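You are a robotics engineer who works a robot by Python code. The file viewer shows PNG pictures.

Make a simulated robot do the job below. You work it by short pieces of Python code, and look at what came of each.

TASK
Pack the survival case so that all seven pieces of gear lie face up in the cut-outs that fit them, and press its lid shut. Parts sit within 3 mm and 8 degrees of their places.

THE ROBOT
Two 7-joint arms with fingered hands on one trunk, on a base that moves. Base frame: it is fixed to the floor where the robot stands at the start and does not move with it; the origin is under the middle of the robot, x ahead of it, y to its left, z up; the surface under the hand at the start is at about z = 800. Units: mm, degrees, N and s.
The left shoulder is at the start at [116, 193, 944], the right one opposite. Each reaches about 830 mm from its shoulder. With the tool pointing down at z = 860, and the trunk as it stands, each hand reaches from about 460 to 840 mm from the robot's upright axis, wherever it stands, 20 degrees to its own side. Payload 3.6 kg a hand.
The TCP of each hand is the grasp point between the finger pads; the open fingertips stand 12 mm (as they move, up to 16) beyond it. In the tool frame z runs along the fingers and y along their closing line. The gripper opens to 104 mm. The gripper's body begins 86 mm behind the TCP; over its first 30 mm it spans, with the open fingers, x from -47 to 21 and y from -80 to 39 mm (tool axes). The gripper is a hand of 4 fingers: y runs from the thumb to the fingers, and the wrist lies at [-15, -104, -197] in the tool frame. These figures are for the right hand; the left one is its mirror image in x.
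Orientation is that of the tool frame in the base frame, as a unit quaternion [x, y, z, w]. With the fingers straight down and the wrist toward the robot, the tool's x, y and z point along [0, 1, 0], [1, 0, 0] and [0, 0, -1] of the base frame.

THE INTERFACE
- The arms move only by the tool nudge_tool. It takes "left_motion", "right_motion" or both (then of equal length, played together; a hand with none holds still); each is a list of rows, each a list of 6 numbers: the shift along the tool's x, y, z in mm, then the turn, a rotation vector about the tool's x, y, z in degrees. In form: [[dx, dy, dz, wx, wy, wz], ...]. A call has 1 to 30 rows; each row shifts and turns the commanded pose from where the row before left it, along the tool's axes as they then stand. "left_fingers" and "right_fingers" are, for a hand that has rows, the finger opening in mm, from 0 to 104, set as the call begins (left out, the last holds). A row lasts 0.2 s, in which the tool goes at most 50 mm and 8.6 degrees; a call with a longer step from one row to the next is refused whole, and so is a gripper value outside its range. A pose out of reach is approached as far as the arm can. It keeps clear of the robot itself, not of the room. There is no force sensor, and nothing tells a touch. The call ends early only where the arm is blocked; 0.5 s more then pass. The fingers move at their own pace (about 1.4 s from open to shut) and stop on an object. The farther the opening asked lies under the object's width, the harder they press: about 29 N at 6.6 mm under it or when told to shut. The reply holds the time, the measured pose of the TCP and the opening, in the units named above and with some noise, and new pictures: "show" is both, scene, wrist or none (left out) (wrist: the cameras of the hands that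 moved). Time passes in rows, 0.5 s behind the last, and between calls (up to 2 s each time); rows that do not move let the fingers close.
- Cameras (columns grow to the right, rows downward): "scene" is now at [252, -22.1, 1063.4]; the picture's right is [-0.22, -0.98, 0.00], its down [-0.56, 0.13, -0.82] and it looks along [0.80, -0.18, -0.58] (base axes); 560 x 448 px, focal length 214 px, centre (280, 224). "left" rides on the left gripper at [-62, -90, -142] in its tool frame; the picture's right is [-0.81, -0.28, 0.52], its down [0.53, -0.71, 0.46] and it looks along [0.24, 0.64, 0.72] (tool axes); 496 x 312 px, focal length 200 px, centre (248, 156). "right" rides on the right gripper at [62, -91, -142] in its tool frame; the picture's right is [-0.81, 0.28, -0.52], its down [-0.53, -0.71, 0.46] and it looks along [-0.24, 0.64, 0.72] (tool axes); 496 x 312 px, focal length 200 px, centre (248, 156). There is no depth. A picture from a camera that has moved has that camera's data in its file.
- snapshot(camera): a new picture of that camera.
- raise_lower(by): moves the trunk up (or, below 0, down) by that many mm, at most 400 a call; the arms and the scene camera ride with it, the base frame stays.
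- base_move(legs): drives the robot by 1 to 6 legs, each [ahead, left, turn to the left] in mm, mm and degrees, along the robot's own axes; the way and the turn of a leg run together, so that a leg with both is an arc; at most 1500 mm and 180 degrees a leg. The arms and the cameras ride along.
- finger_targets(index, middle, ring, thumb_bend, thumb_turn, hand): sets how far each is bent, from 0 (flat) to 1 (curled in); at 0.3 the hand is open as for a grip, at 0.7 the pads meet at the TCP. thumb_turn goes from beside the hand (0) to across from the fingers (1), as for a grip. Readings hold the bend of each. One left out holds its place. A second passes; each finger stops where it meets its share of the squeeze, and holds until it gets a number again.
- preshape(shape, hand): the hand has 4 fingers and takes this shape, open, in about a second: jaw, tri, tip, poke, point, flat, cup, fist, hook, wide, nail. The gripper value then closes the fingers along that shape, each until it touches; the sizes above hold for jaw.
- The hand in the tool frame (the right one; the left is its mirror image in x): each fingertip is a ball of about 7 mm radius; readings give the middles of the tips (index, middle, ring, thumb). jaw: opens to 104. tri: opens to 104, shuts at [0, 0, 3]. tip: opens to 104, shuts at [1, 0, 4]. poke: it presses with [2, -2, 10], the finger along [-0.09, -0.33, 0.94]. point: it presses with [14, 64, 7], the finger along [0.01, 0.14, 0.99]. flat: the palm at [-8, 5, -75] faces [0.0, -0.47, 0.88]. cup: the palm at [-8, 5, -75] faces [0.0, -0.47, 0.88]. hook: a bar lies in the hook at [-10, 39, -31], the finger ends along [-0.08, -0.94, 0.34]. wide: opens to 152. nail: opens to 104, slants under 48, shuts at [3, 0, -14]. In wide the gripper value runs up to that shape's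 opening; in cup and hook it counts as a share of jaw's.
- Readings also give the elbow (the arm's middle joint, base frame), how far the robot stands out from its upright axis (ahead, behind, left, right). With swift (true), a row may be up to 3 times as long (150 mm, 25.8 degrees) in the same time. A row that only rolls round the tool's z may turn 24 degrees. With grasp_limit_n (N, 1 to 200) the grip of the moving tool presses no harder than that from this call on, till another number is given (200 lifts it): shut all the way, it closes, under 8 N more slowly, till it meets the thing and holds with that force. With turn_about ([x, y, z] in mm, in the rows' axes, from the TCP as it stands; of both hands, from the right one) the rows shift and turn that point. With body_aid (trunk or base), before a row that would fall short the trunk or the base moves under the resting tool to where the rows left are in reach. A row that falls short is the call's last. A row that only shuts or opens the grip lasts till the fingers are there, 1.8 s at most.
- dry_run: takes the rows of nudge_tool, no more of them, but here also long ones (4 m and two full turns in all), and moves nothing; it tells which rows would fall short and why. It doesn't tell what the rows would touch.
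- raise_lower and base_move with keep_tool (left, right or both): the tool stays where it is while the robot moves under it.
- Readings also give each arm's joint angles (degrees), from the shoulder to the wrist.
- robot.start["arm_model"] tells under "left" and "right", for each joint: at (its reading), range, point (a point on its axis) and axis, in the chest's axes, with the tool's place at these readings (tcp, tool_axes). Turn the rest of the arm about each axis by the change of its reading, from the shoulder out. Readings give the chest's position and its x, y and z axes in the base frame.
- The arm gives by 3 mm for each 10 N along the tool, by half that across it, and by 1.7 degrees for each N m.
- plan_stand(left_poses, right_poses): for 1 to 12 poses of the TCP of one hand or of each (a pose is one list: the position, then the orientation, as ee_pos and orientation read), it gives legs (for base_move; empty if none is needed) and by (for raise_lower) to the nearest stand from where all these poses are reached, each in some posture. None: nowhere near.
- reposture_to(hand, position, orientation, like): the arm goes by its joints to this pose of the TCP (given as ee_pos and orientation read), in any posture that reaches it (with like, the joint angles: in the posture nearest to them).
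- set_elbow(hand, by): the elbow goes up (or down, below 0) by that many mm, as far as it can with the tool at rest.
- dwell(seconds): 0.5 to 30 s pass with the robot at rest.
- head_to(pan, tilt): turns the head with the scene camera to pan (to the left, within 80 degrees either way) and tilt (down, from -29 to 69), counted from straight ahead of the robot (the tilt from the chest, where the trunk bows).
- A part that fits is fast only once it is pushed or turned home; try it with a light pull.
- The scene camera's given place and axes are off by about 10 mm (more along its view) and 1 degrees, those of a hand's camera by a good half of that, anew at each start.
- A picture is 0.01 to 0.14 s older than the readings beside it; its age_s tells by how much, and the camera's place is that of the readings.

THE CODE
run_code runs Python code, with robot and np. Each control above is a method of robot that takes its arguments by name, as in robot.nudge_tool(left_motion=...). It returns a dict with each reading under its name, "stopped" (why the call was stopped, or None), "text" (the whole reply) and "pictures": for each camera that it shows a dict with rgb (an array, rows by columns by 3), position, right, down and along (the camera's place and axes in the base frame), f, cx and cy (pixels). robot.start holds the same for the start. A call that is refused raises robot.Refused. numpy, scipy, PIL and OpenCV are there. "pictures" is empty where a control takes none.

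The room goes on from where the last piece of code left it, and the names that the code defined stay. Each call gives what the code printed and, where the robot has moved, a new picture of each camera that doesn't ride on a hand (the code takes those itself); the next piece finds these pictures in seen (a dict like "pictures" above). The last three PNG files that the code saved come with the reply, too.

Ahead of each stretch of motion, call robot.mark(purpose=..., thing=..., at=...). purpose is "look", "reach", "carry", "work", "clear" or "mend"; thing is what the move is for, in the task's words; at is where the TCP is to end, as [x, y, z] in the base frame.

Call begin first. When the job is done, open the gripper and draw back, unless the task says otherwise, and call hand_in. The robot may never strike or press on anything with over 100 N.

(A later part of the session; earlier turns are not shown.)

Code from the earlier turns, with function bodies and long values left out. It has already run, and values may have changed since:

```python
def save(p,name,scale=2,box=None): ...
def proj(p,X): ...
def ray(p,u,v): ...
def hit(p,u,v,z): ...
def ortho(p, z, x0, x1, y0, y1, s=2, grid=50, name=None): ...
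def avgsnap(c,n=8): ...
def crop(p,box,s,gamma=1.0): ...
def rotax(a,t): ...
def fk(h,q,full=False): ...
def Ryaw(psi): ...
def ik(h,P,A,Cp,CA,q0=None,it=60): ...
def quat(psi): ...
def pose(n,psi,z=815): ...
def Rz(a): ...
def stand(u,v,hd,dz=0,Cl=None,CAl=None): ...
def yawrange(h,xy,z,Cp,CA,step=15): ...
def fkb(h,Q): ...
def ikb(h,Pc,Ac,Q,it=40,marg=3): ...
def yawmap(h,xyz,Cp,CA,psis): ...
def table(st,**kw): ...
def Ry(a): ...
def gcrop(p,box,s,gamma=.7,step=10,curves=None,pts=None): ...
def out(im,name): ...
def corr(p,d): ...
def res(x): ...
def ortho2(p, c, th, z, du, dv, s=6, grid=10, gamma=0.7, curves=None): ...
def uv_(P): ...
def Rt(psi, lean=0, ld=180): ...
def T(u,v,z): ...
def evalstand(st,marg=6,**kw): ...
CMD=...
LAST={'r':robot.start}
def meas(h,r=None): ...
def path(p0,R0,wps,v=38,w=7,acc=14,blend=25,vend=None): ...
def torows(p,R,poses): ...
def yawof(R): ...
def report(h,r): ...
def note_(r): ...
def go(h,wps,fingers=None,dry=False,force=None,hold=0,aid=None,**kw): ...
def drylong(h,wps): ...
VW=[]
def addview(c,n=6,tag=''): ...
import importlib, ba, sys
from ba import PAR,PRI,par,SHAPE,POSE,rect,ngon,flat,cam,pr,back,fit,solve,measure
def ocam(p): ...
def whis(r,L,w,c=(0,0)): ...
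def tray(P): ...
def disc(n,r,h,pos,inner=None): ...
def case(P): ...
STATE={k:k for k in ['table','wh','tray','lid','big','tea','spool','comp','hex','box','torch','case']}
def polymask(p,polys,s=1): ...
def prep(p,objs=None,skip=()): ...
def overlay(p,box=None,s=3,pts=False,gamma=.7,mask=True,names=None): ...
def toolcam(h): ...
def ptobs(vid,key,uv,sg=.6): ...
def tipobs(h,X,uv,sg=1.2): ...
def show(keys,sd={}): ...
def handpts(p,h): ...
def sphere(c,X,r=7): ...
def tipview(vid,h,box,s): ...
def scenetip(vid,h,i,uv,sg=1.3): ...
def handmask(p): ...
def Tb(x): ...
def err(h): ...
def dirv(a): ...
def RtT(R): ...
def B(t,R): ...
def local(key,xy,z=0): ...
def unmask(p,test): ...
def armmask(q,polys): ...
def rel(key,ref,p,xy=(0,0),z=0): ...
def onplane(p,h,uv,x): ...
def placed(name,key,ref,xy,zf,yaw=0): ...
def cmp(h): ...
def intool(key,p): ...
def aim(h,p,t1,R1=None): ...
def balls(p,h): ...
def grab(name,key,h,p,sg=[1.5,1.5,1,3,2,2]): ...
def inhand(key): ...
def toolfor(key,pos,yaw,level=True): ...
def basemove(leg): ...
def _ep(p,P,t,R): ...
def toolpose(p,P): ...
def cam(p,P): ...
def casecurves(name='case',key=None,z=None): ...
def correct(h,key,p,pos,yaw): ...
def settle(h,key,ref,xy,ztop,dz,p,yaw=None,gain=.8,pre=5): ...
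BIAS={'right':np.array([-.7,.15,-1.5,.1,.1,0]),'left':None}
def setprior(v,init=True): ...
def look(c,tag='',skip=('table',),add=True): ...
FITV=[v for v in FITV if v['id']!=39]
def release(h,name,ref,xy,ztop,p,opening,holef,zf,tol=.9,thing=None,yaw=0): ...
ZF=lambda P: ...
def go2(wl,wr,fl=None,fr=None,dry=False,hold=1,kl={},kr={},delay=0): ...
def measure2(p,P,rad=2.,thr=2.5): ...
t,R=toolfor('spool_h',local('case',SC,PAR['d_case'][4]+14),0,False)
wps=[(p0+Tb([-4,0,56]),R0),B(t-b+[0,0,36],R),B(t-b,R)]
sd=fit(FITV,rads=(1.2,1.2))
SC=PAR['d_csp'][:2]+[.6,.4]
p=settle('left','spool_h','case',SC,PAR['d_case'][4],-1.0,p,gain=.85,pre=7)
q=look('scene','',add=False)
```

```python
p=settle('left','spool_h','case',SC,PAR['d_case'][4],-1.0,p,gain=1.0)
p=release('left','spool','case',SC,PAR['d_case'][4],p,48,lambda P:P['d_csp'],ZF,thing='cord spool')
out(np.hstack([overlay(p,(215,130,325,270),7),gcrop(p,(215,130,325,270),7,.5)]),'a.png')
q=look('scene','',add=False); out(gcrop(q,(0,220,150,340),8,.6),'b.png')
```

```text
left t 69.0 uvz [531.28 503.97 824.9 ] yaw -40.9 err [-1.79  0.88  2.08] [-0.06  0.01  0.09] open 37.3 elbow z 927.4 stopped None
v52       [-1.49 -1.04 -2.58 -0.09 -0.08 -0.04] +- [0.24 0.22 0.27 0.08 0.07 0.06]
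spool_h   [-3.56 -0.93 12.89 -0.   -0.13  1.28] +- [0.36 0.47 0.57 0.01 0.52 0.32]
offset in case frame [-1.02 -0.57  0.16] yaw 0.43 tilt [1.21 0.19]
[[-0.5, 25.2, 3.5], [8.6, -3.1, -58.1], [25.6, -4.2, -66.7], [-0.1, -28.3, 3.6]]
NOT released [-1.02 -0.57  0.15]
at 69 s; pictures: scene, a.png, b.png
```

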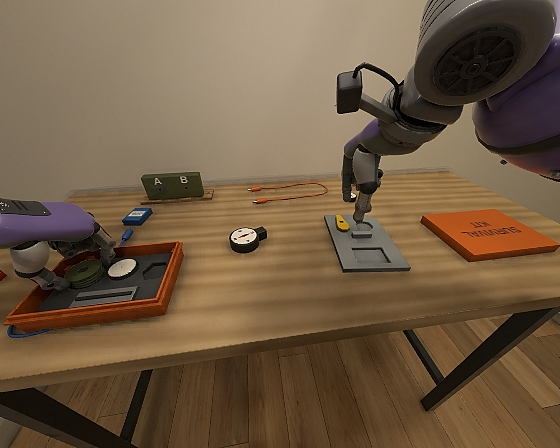

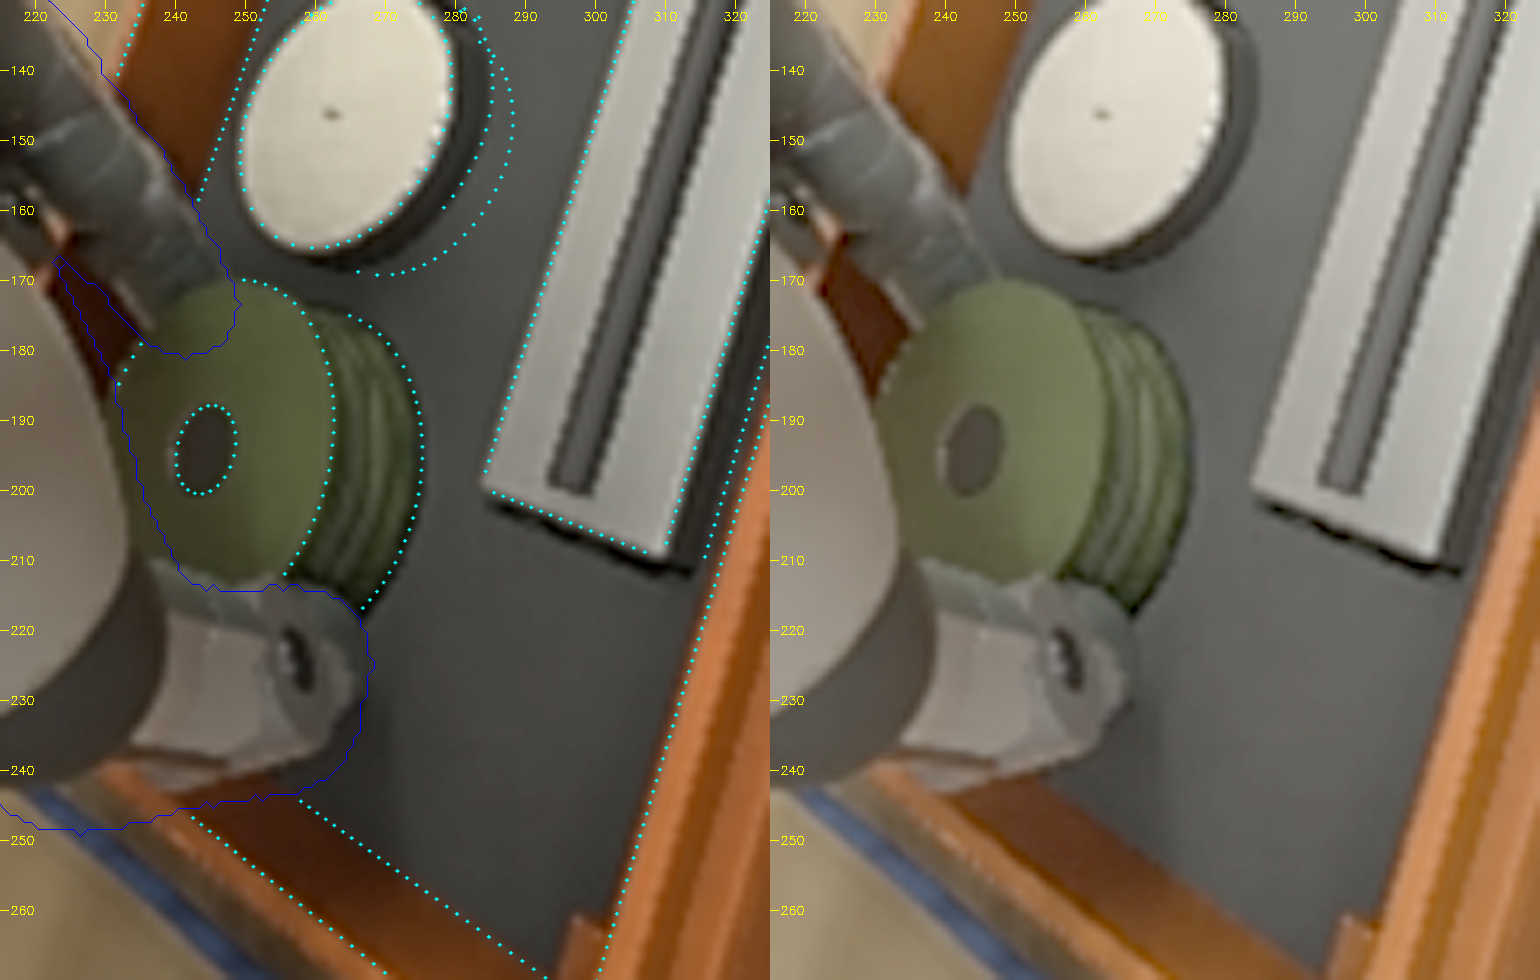

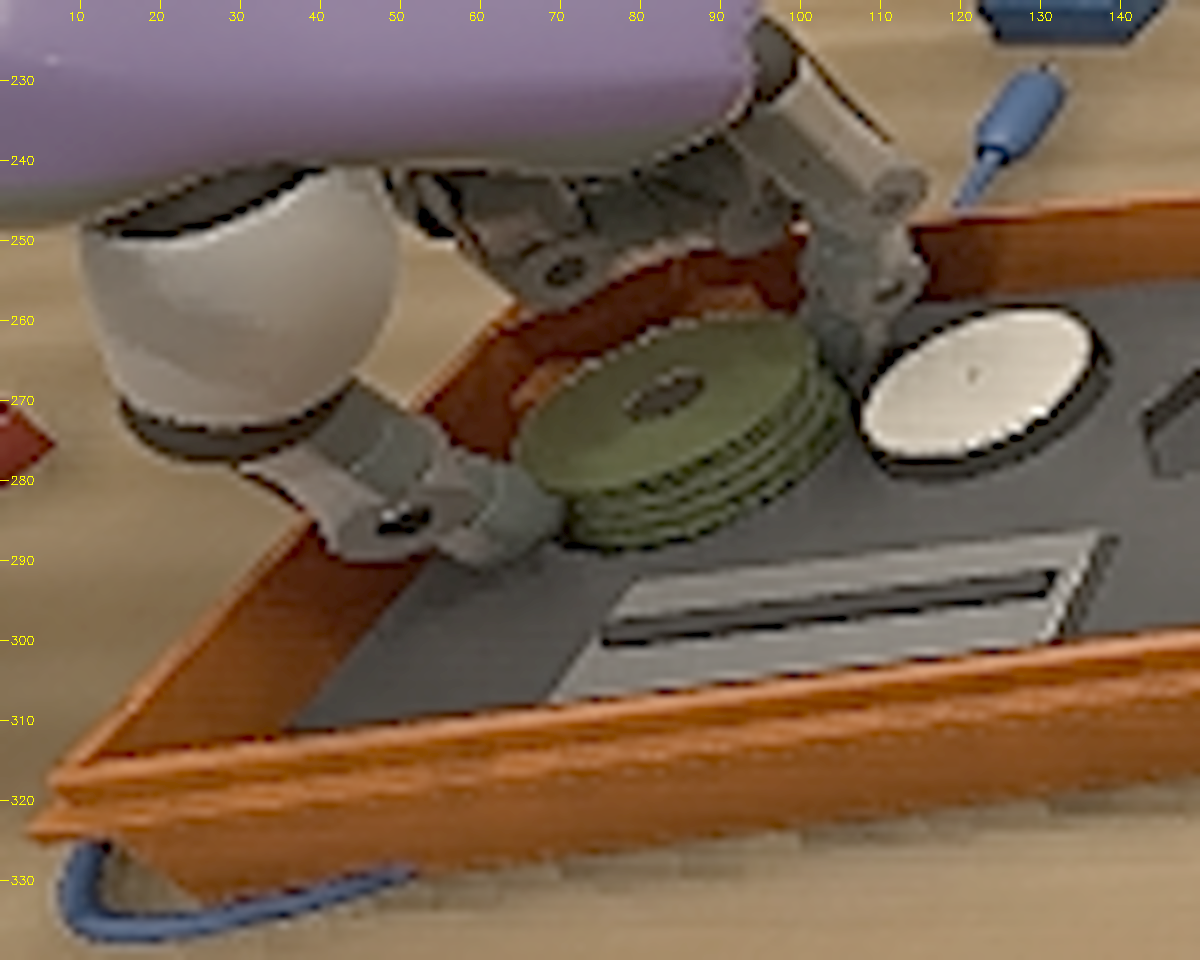

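```python
def freeze(key,val=None):
    if val is not None: PAR[key][:]=val
    PRI[key]=(PAR[key].copy(),np.full(len(PAR[key]),.02))
freeze('spool_h',[-2.7,.2,14.3,0,.1,.5])
for i in (50,52): VW[i]['skip']=('table','spool')
sd=fit(FITV,rads=(1.5,1.5),remeasure=[VW[50],VW[52]])
for i in (48,50,52): rel('spool_h','case',VW[i],SC,PAR['d_case'][4])
cmp('left')
def fingersin(p,h,ref='case'):
    t,R=ba.toolpose(p,PAR); t2,R2=POSE[ref](PAR,p); tp=np.array(p['read'][h+'_fingertips']); yi=tp[0,1]
    pts={'index':tp[0],'DIP':[tp[0,0],yi+np.interp(yi,[14,24,29,46,58],[11,9,6.5,2,-1]),-9.5],'thumb':tp[3],'IP':[tp[3,0],tp[3,1]-np.interp(-tp[3,1],[19,30,46,60],[9,9.5,6,2]),-16.5]}
    for k,x in pts.items(): print(k,R2.T@(t+R@np.array(x)-t2))
fingersin(VW[52],'left')
out(np.hstack([gcrop(VW[i],(245,165,290,230),12,.5) for i in (50,52)]),'a.png')
```

```text
offset in case frame [-1.02  0.16 14.98] yaw 0.37 tilt [ 0.59 -0.11]
offset in case frame [ 0.35 -0.25 -1.16] yaw 0.41 tilt [ 0.42 -0.05]
offset in case frame [ 0.7  -0.45 -1.21] yaw 0.43 tilt [ 0.42 -0.06]
1 fit-cam [ 0.03  0.34 -0.41 -0.02  0.13 -0.01] fit-read [-0.6  -2.01  0.51] [0.04 0.08 0.14] fit-cmd [-0.6  -2.01  0.51] [0.04 0.08 0.14]
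24 fit-cam [ 0.81 -0.43 -0.3   0.03  0.1  -0.04] fit-read [-0.89  1.41 -0.43] [ 0.12  0.12 -0.02] fit-cmd [-0.89  1.41 -0.43] [ 0.12  0.12 -0.02]
33 fit-cam [ 0.67  0.1  -0.6   0.02  0.02 -0.  ] fit-read [-1.05  1.82 -0.7 ] [0.13 0.04 0.02] fit-cmd [-1.18  1.88 -0.5 ] [0.13 0.04 0.02]
43 fit-cam [-0.01 -0.85 -1.83  0.05 -0.03  0.02] fit-read [-0.34  0.34 -0.77] [0.14 0.   0.05] fit-cmd [-0.3   2.05 -1.69] [ 0.19 -0.01  0.18]
46 fit-cam [-0.24 -0.79 -1.4   0.02 -0.05  0.04] fit-read [ 0.84 -0.15 -0.77] [ 0.09  0.   -0.01] fit-cmd [-0.77  2.46 -0.34] [ 0.14 -0.01  0.12]
47 fit-cam [-1.02  0.08 -1.4  -0.   -0.06 -0.04] fit-read [-0.49  0.27 -1.49] [ 0.08  0.05 -0.04] fit-cmd [-1.09  2.2  -0.46] [0.13 0.03 0.09]
48 fit-cam [-0.23 -0.26 -0.01  0.05  0.02  0.1 ] fit-read [ 0.18  0.9  -0.04] [ 0.11 -0.01  0.17] fit-cmd [-1.7   2.04  0.02] [0.01 0.09 0.04]
50 fit-cam [-1.29 -1.08 -2.6  -0.07 -0.09 -0.06] fit-read [-0.    0.24 -1.29] [ 0.01 -0.07 -0.  ] fit-cmd [-1.48  1.73  0.14] [-0.05 -0.08  0.08]
52 fit-cam [-1.46 -1.09 -2.66 -0.08 -0.09 -0.04] fit-read [-0.08  0.3  -1.24] [ 0.02 -0.07  0.01] fit-cmd [-1.87  1.18  0.84] [-0.04 -0.08  0.1 ]
index [37.1  28.13 21.84]
DIP [41.28 20.1  34.39]
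thumb [-3.3  63.21 21.83]
IP [-13.87  65.35  41.23]
at 69 s; pictures: a.png
```

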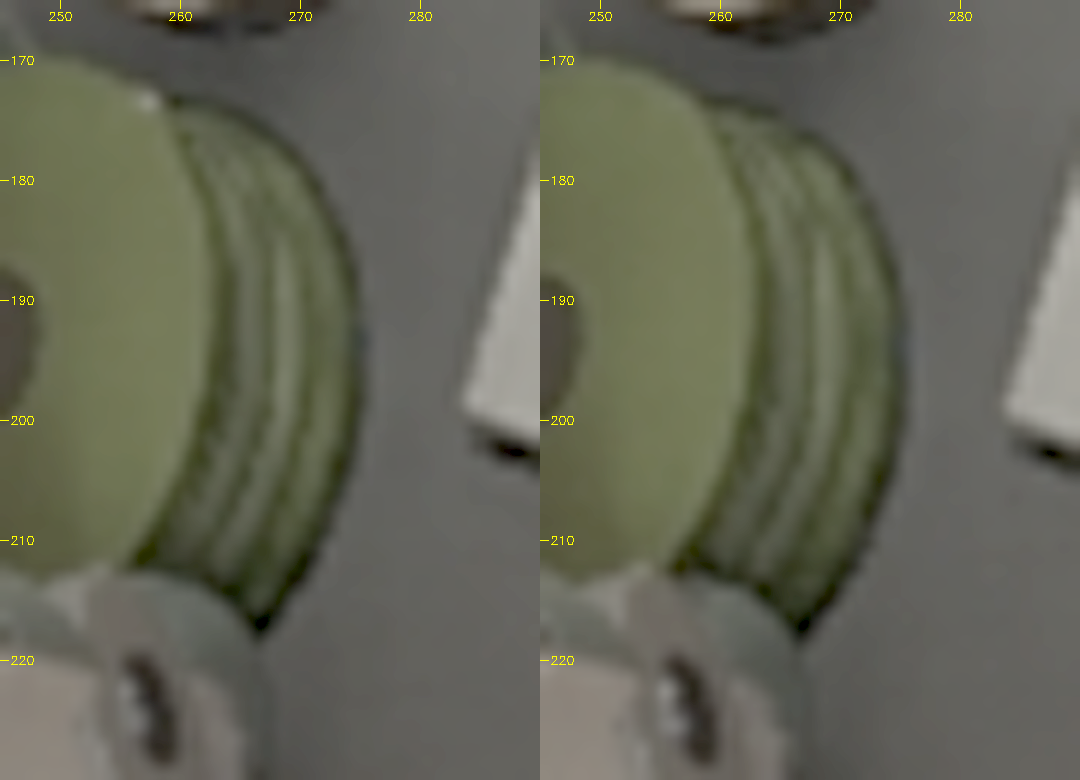

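```python
p=release('left','spool','case',SC,PAR['d_case'][4],VW[52],48,lambda P:P['d_csp'],ZF,thing='cord spool')
out(np.hstack([overlay(p,(215,130,325,270),7),gcrop(p,(215,130,325,270),7,.5)]),'a.png')
q=look('scene','',add=False); out(gcrop(q,(0,220,150,340),8,.6),'b.png'); fingersin(p,'left')
```

```text
left t 70.7 uvz [532.37 505.03 824.4 ] yaw -40.9 err [-0.69  1.94  1.58] [-0.14 -0.13  0.07] open 49.9 elbow z 927.4 stopped None
[[-1.0, 31.1, 3.4], [8.6, -3.1, -58.1], [25.6, -4.2, -66.7], [0.0, -33.9, 3.4]]
spool_p   [ 0.11  0.4   0.68 -0.19 -0.56 -0.04] +- [1.14 0.3  3.43 0.99 0.83 0.69]
index [42.03 23.94 21.56]
DIP [44.34 17.53 34.02]
thumb [-6.73 66.93 21.71]
IP [-16.71  68.62  40.9 ]
at 71 s; pictures: scene, a.png, b.png
```

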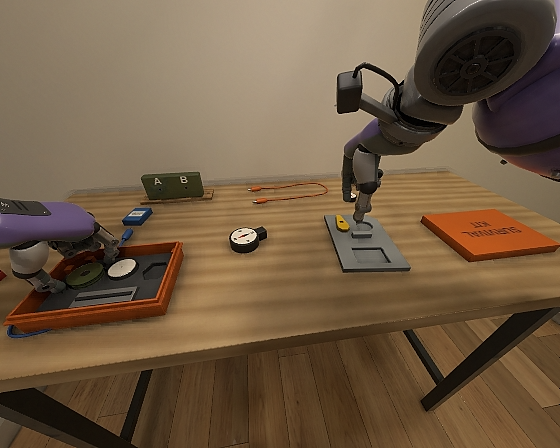

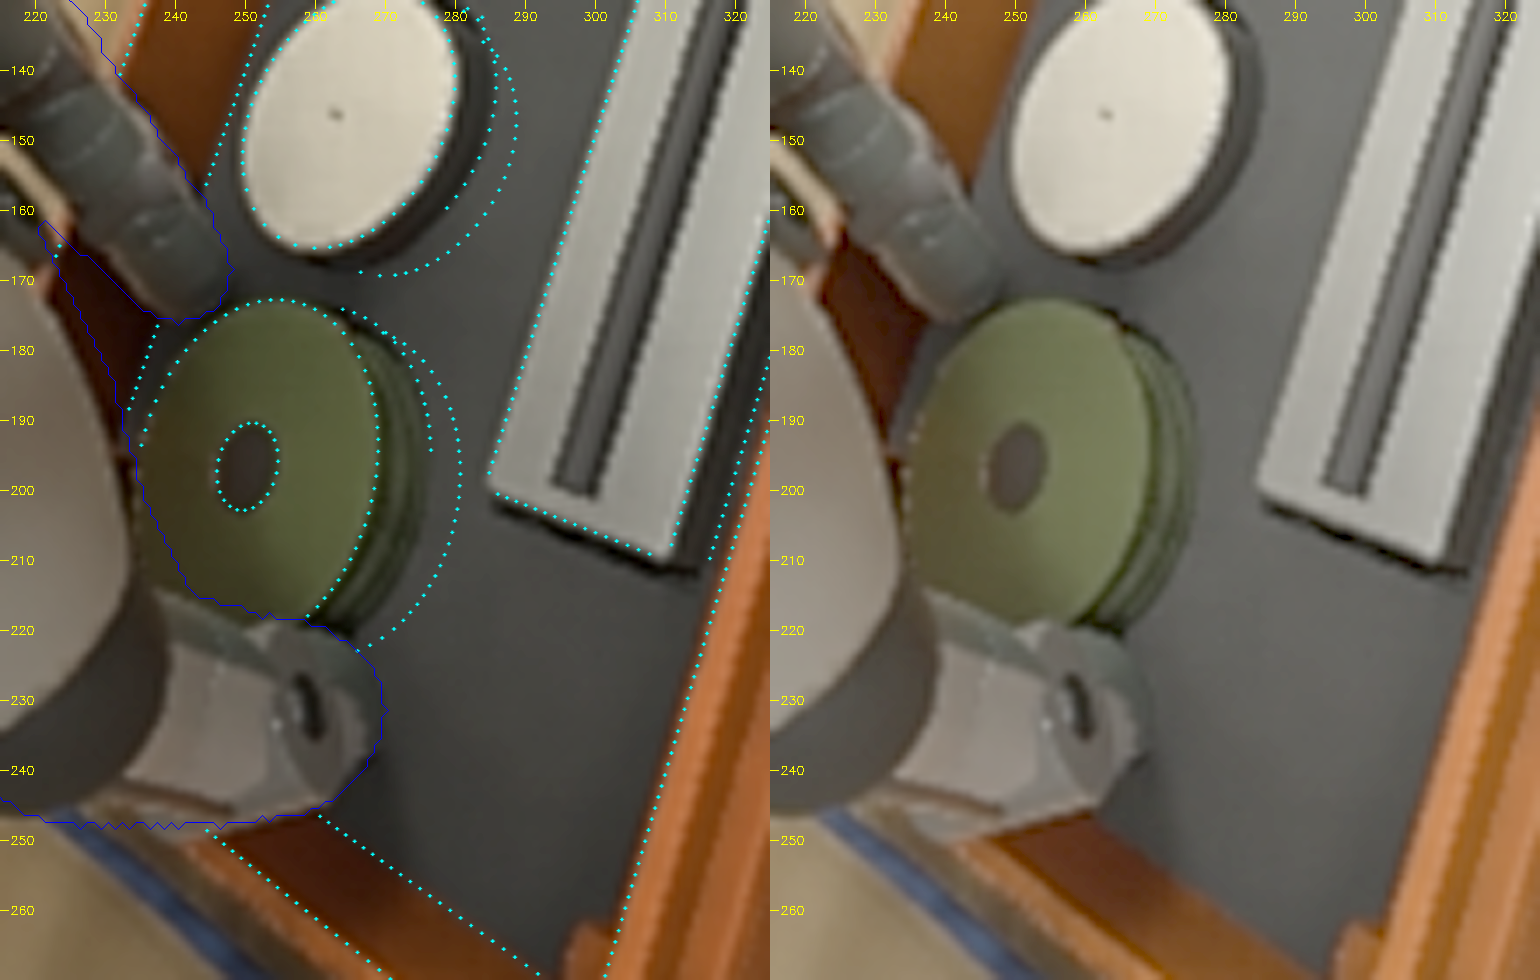

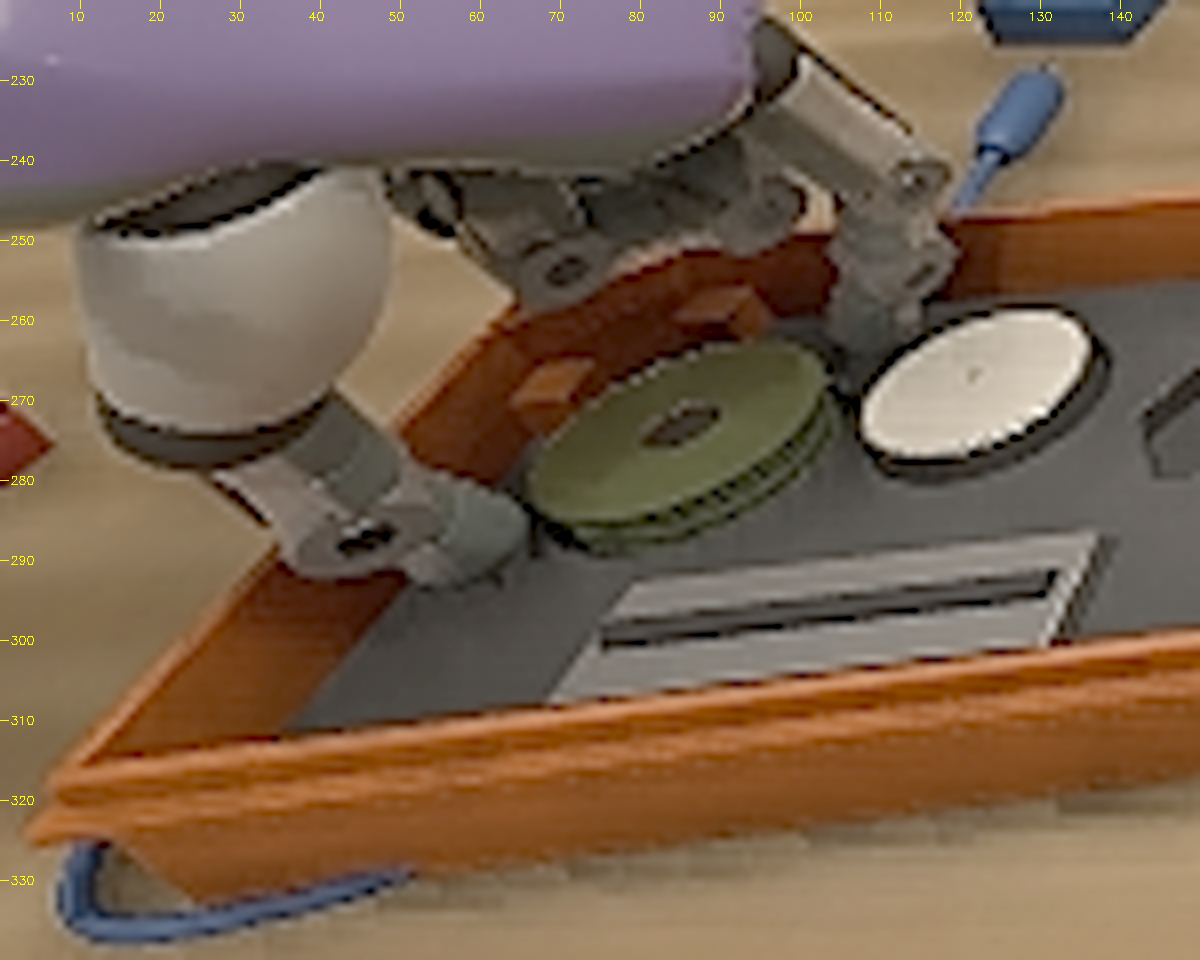

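```python
hx=PAR['hex']; print(hx,PAR['d_hex']); a=hx[2]-60; Rh=Rt(a,5,180+a)
th_=np.r_[hx[:2],PAR['zt'][0]+11.2]-RtT(Rh)@np.array([0,2,3.5]); b=np.array([-1.3,2,-.3]); BIAS['left'][:3]=b
robot.mark(purpose='reach',thing='red hexagonal box',at=list(Tb(th_)))
p0,R0=CMD['left']
wps=[(p0+Tb([-1,0,52]),R0),(Tb(th_-b+[-8,-25,60]),Rh),(Tb(th_-b+[-3,0,32]),Rh)]
go('left',wps,dry=True,blend=20)
drylong('left',wps+[(Tb(th_),Rh),(Tb(th_+[0,0,60]),Rh),(T(528,409,880),Rt(0,5,180)),(T(528,409,824),Rt(0,5,180))])
```

```text
[558.51 664.46  23.28] [18.47 15.27]
9 every row is in reach
left fingertips at the last pose, as now bent (base frame): [[772.0, 396.0, 844.0], [758.0, 434.0, 903.0], [771.0, 444.0, 910.0], [738.0, 451.0, 839.0]]
every row is in reach
left fingertips at the last pose, as now bent (base frame): [[668.0, 183.0, 822.0], [634.0, 205.0, 881.0], [639.0, 221.0, 889.0], [608.0, 207.0, 818.0]]
at 71 s; pictures: scene
```

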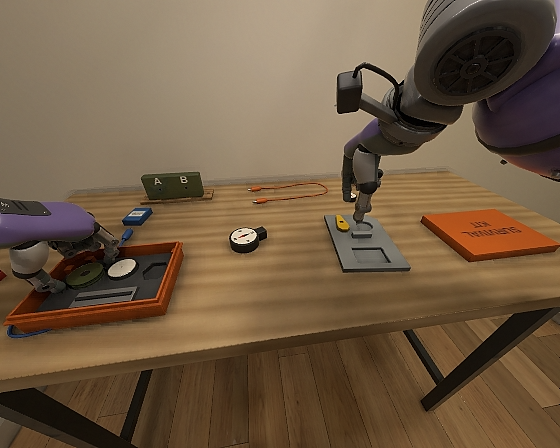

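```python
r=go('left',wps,blend=20,hold=1,vend=8)
```

```text
left t 73.3 uvz [554.   664.68 844.8 ] yaw -36.9 err [-0.98  0.84 -0.3 ] [ 0.13 -0.08 -0.19] open 46.8 elbow z 928.7 stopped None
at 73 s; pictures: scene
```

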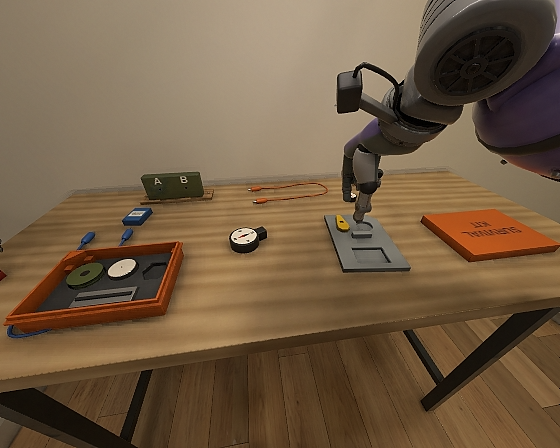

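```python
p=look('left','over hex'); sd=fit(FITV,rads=(3,2,1.5),remeasure=[p]); show(['v%d'%p['id'],'hex','d_hex','spool_p'],sd); intool('hex',p)
out(overlay(p),'a.png'); out(np.hstack([overlay(p,(225,160,305,250),9),gcrop(p,(225,160,305,250),9,.5)]),'b.png')
```

```text
v56       [ 0.24  0.02 -1.03  0.06  0.08  0.04] +- [0.24 0.25 0.27 0.06 0.07 0.06]
hex       [558.47 664.41  24.14] +- [0.31 0.27 0.93]
d_hex     [18.37 15.32] +- [0.09 0.13]
spool_p   [ 0.9   0.33  0.55 -0.82 -1.02 -0.42] +- [0.21 0.23 3.19 0.21 0.5  0.4 ]
hex in tool frame [ 1.56  1.05 46.26] tool [553.53 665.97 844.35]
at 73 s; pictures: a.png, b.png
```

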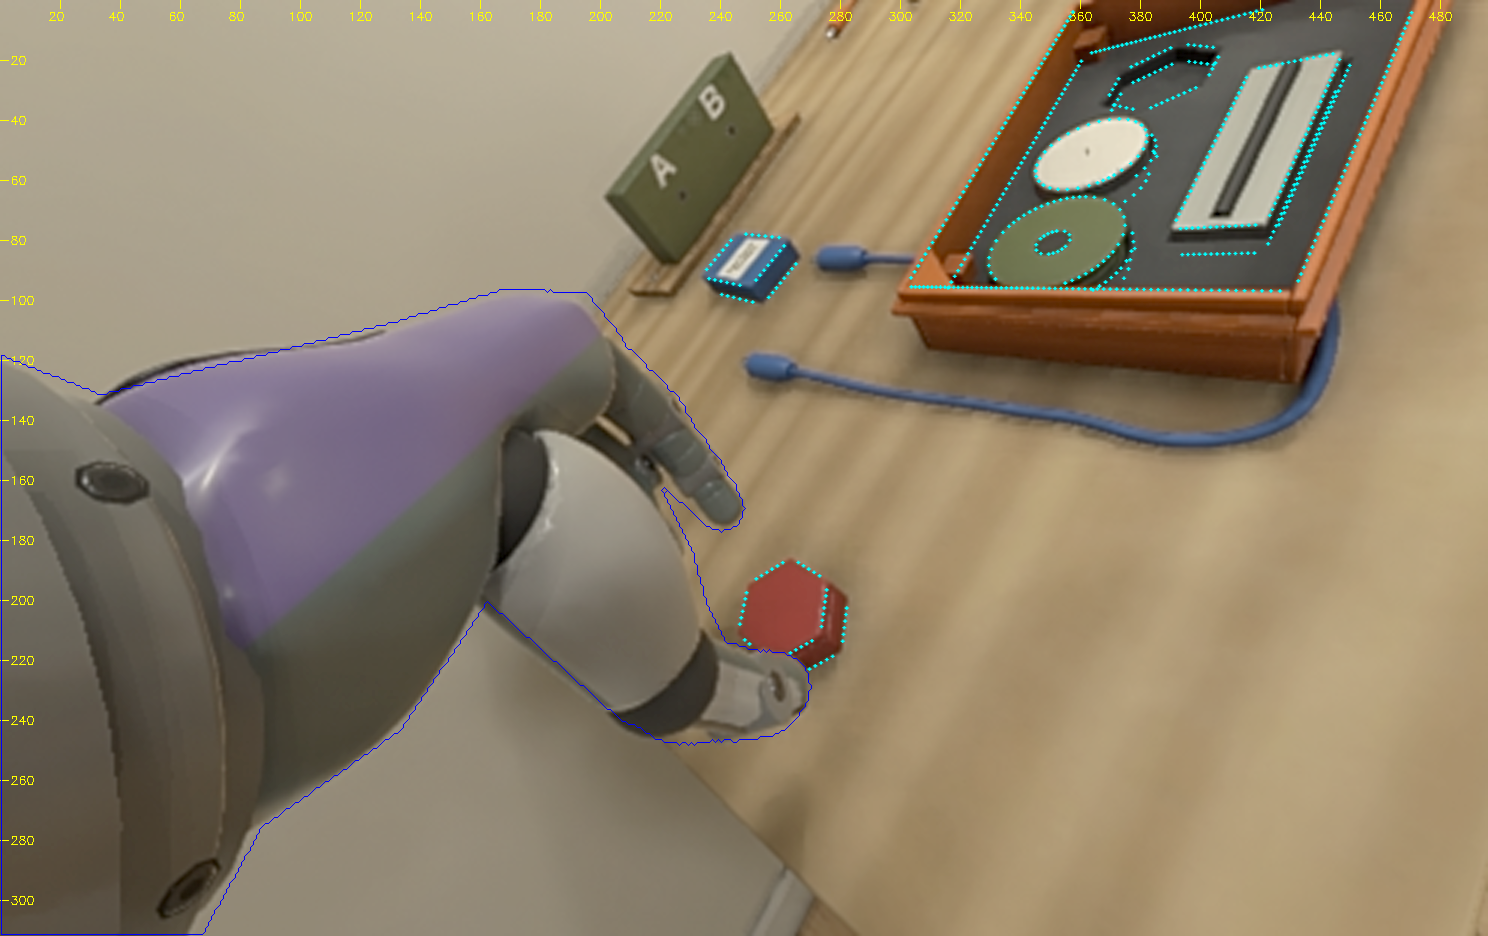

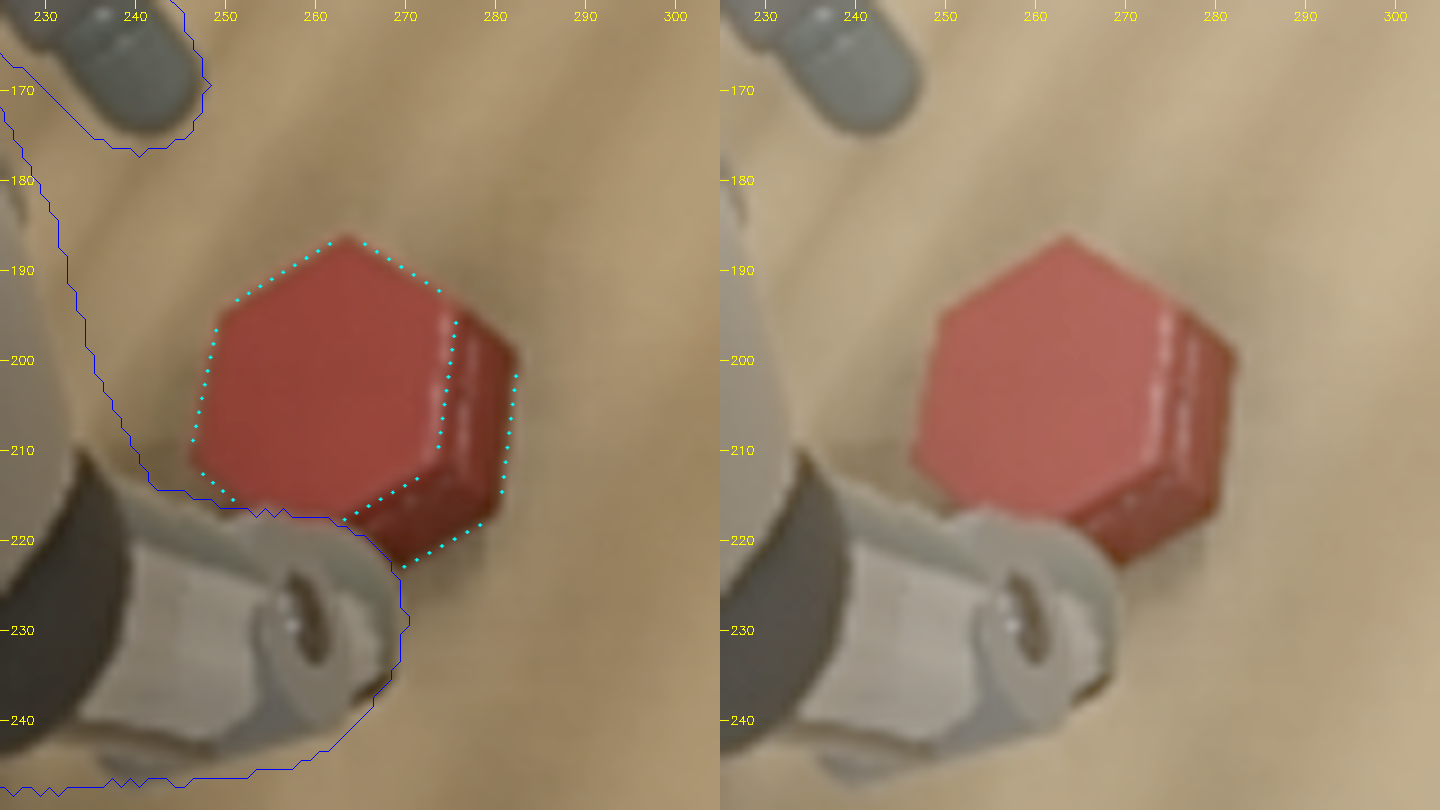

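```python
hx=PAR['hex']; a=hx[2]-60; Rh=Rt(a,4.5,180+a)
th_=np.r_[hx[:2],PAR['zt'][0]+11.0]-RtT(Rh)@np.array([-.2,3,3.4])
P1,R1=aim('left',p,th_,RtT(Rh))
r=go('left',[(P1+[0,0,16],R1),(P1,R1)],v=12,acc=6,vend=4,blend=6,hold=1); print(r['left_fingertips'])
p=look('left','at hex'); sd=fit(FITV,rads=(2,1.5),remeasure=[p]); show(['v%d'%p['id'],'hex'],sd); intool('hex',p); X=balls(p,'left')
print('pinch line misses the centre by',np.cross((X[0]-X[3])[:2]/np.linalg.norm((X[0]-X[3])[:2]),PAR['hex'][:2]-X[3][:2]))
out(overlay(p,(205,140,305,260),7),'b.png')
```

```text
left t 74.8 uvz [555.51 666.87 813.1 ] yaw -35.7 err [-1.87  2.53 -0.15] [ 0.09 -0.29  0.06] open 47.1 elbow z 929.0 stopped None
[[0.0, 30.8, 4.3], [7.8, -4.2, -46.9], [25.5, -6.2, -56.8], [-0.4, -32.0, 3.3]]
v57       [-0.36  0.13 -1.85 -0.01  0.06  0.11] +- [0.23 0.24 0.26 0.07 0.07 0.06]
hex       [558.4  664.26  24.37] +- [0.3  0.24 0.75]
hex in tool frame [-0.6   2.04 15.5 ] tool [556.05 666.64 813.64]
ball centres [[581.29 648.55 811.85]
 [530.12 684.75 807.75]] over table [13.5  9.4]
pinch line misses the centre by -0.39568721362729775
at 75 s; pictures: scene, b.png
```

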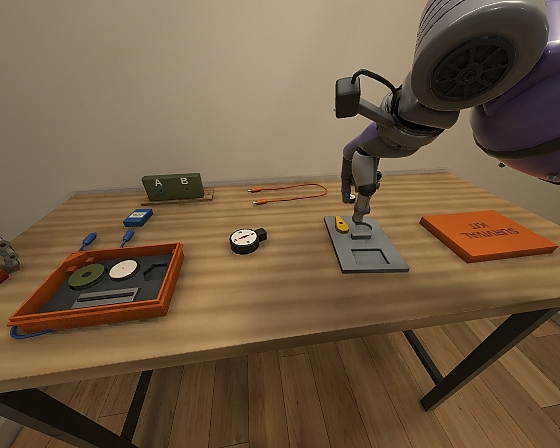

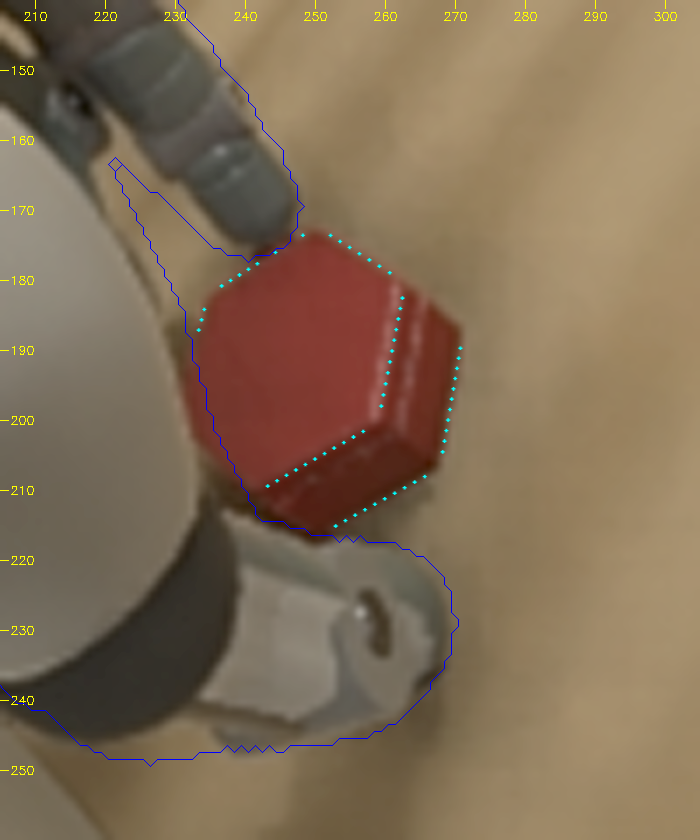

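```python
r=go('left',[],fingers=0,force=10,hold=4); print(r['left_fingertips'])
p=look('left','hex gripped'); p['skip']=('table','hex'); sd=fit(FITV,rads=(2,1.5),remeasure=[p]); p['skip']=('table',)
grab('hex','hex_h','left',p,[1.5,2.5,.7,4,2,2]); p['objs']=dict(STATE); sd=fit(FITV,rads=(3,2,1.5),remeasure=[p]); show(['hex_h'],sd); balls(p,'left')
out(overlay(p,(205,140,305,260),7),'b.png')
assert 24<r['left_opening']<33
HC=PAR['d_chx'][:2]+[.6,.3]
t,R=toolfor('hex_h',local('case',HC,PAR['d_case'][4]+14),60+PAR['case'][2],False); print(t,yawof(ba.RT@R))
p0,R0=CMD['left']; b=BIAS['left'][:3]
wps=[(p0+Tb([0,-4,62]),R0),B(t-b+[-2,5,40],R),B(t-b,R)]
go('left',wps,dry=True,blend=20)
```

```text
left t 77.1 uvz [555.27 667.21 812.7 ] yaw -35.7 err [-2.11  2.87 -0.55] [ 0.09 -0.29  0.06] open 26.4 elbow z 929.0 stopped None
[[0.3, 16.9, 4.6], [7.4, -3.7, -55.9], [24.9, -5.7, -64.4], [0.1, -25.9, 2.2]]
hex_h [-0.83  2.47 15.05  0.    0.    0.  ]
hex_h     [-1.68  1.57 15.13  0.83 -0.02 -0.57] +- [0.62 0.58 0.68 2.32 1.9  1.38]
ball centres [[570.02 657.26 809.98]
 [535.07 682.06 808.96]] over table [11.58 10.55]
[526.78 410.92 839.43] -1.168244276390265
12 every row is in reach
left fingertips at the last pose, as now bent (base frame): [[655.0, 188.0, 837.0], [634.0, 205.0, 895.0], [638.0, 222.0, 903.0], [615.0, 204.0, 834.0]]
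at 77 s; pictures: scene, b.png
```

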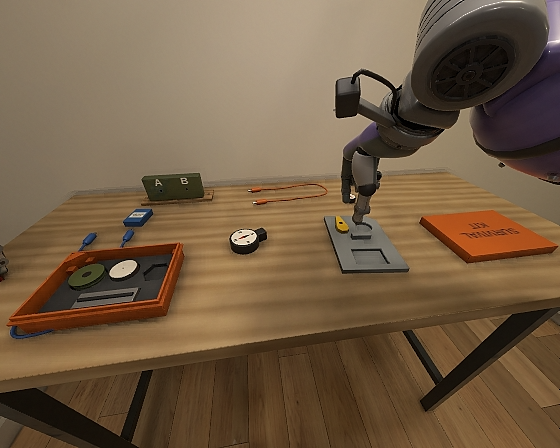

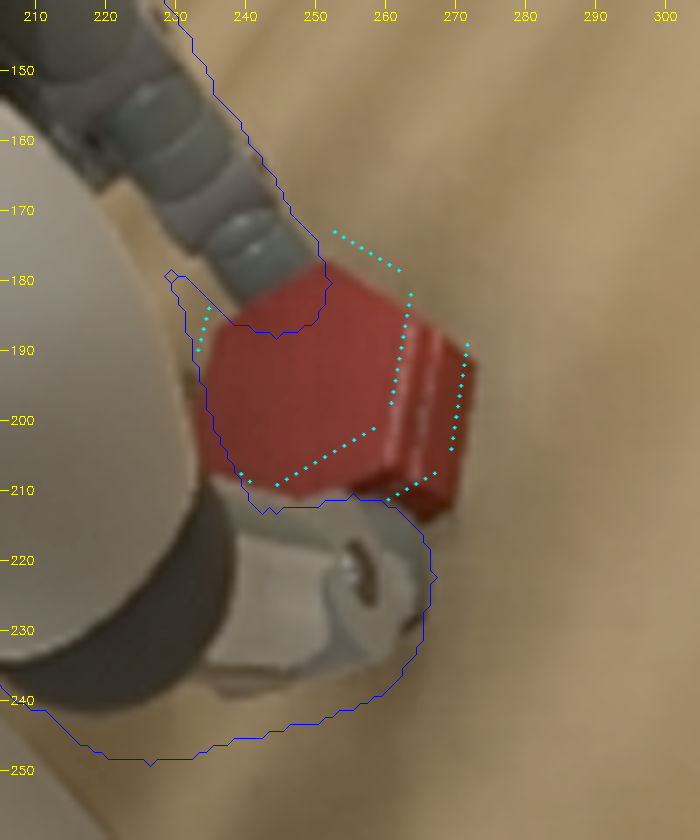

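```python
print(r['left_bend'])
par('hex_h',[-1,-3.5,15.4,0,0,0],[2,2.5,.6,4,2,2]); 
unmask(p,lambda h,s,v:((h<15)|(h>345))&(s>.45))
sd=fit(FITV,rads=(3,2,1.5),remeasure=[p]); show(['hex_h'],sd)
out(overlay(p,(205,140,305,260),7),'b.png')
t,R=toolfor('hex_h',local('case',HC,PAR['d_case'][4]+15),60+PAR['case'][2],False); print(t,yawof(ba.RT@R))
```

```text
[0.62, 0.99, 1.0, 0.56, 1.0]
hex_h     [-0.78 -3.64 15.21  0.62  0.02 -0.21] +- [0.33 0.44 0.54 1.23 1.07 0.71]
[531.96 409.94 840.9 ] -0.9545312803065293
at 77 s; pictures: b.png
```

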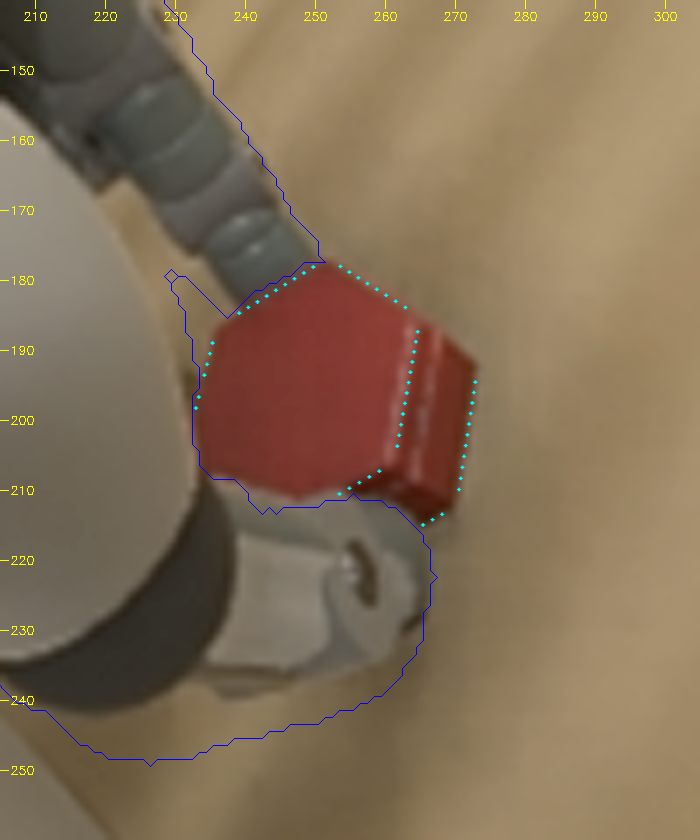

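```python
robot.mark(purpose='carry',thing='red hexagonal box',at=list(Tb(t-[0,0,16])))
p0,R0=CMD['left']; b=BIAS['left'][:3]
wps=[(p0+Tb([0,-4,62]),R0),B(t-b+[-4,5,40],R),B(t-b+[-.5,0,0],R)]
r=go('left',wps,blend=20,hold=1,vend=7)
```

```text
left t 80.0 uvz [532.13 409.39 841.2 ] yaw -1.3 err [-0.63  1.45  0.  ] [ 0.16  0.12 -0.32] open 26.4 elbow z 942.0 stopped None
at 80 s; pictures: scene
```

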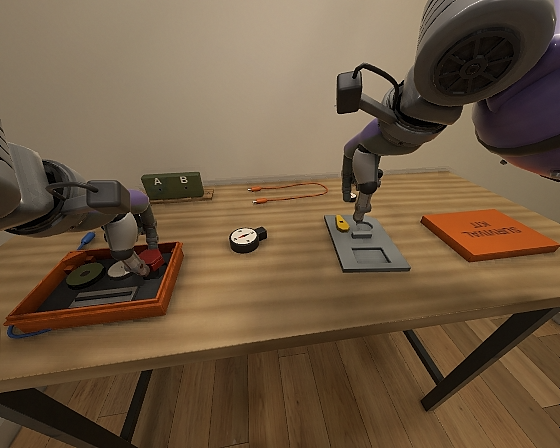

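```python
p=look('left','hex over case'); unmask(p,lambda h,s,v:((h<10)|(h>345))&(s>.45)); q=look('scene','',add=False); q['with']={'left':p}
sd=fit(FITV,rads=(2.5,1.5,1.5),remeasure=[p]); show(['v%d'%p['id'],'case','d_chx','hex_h'],sd)
rel('hex_h','case',p,HC,PAR['d_case'][4]); print(PRI['v%d'%p['id']][0],LAST['r']['left_fingertips']); fingersin(p,'left')
out(overlay(p,(195,100,415,312),5),'a.png'); out(gcrop(p,(195,100,415,312),5,.55),'b.png'); out(overlay(q,(60,190,220,340),7),'c.png')
```

```text
v59       [-1.15 -1.26 -1.17  0.02 -0.02 -0.07] +- [0.17 0.17 0.21 0.06 0.09 0.05]
case      [513.32 460.19  -0.32] +- [0.2  0.15 0.04]
d_chx     [ 15.9  -51.15  19.74] +- [0.05 0.06 0.04]
hex_h     [-1.04 -3.78 14.92  0.64  0.64 -0.2 ] +- [0.28 0.4  0.52 0.95 0.8  0.55]
offset in case frame [-1.17 -0.48 15.4 ] yaw 59.73 tilt [ 0.64 -0.77]
[-0.51 -0.72 -0.94 -0.11 -0.15  0.23] [[0.3, 16.9, 4.6], [8.4, -2.5, -57.4], [25.2, -4.6, -65.2], [0.1, -25.9, 2.2]]
index [ 35.19 -50.37  39.37]
DIP [ 44.5  -50.62  54.23]
thumb [ -7.67 -49.89  38.49]
IP [-18.38 -49.84  56.42]
at 80 s; pictures: a.png, b.png, c.png
```

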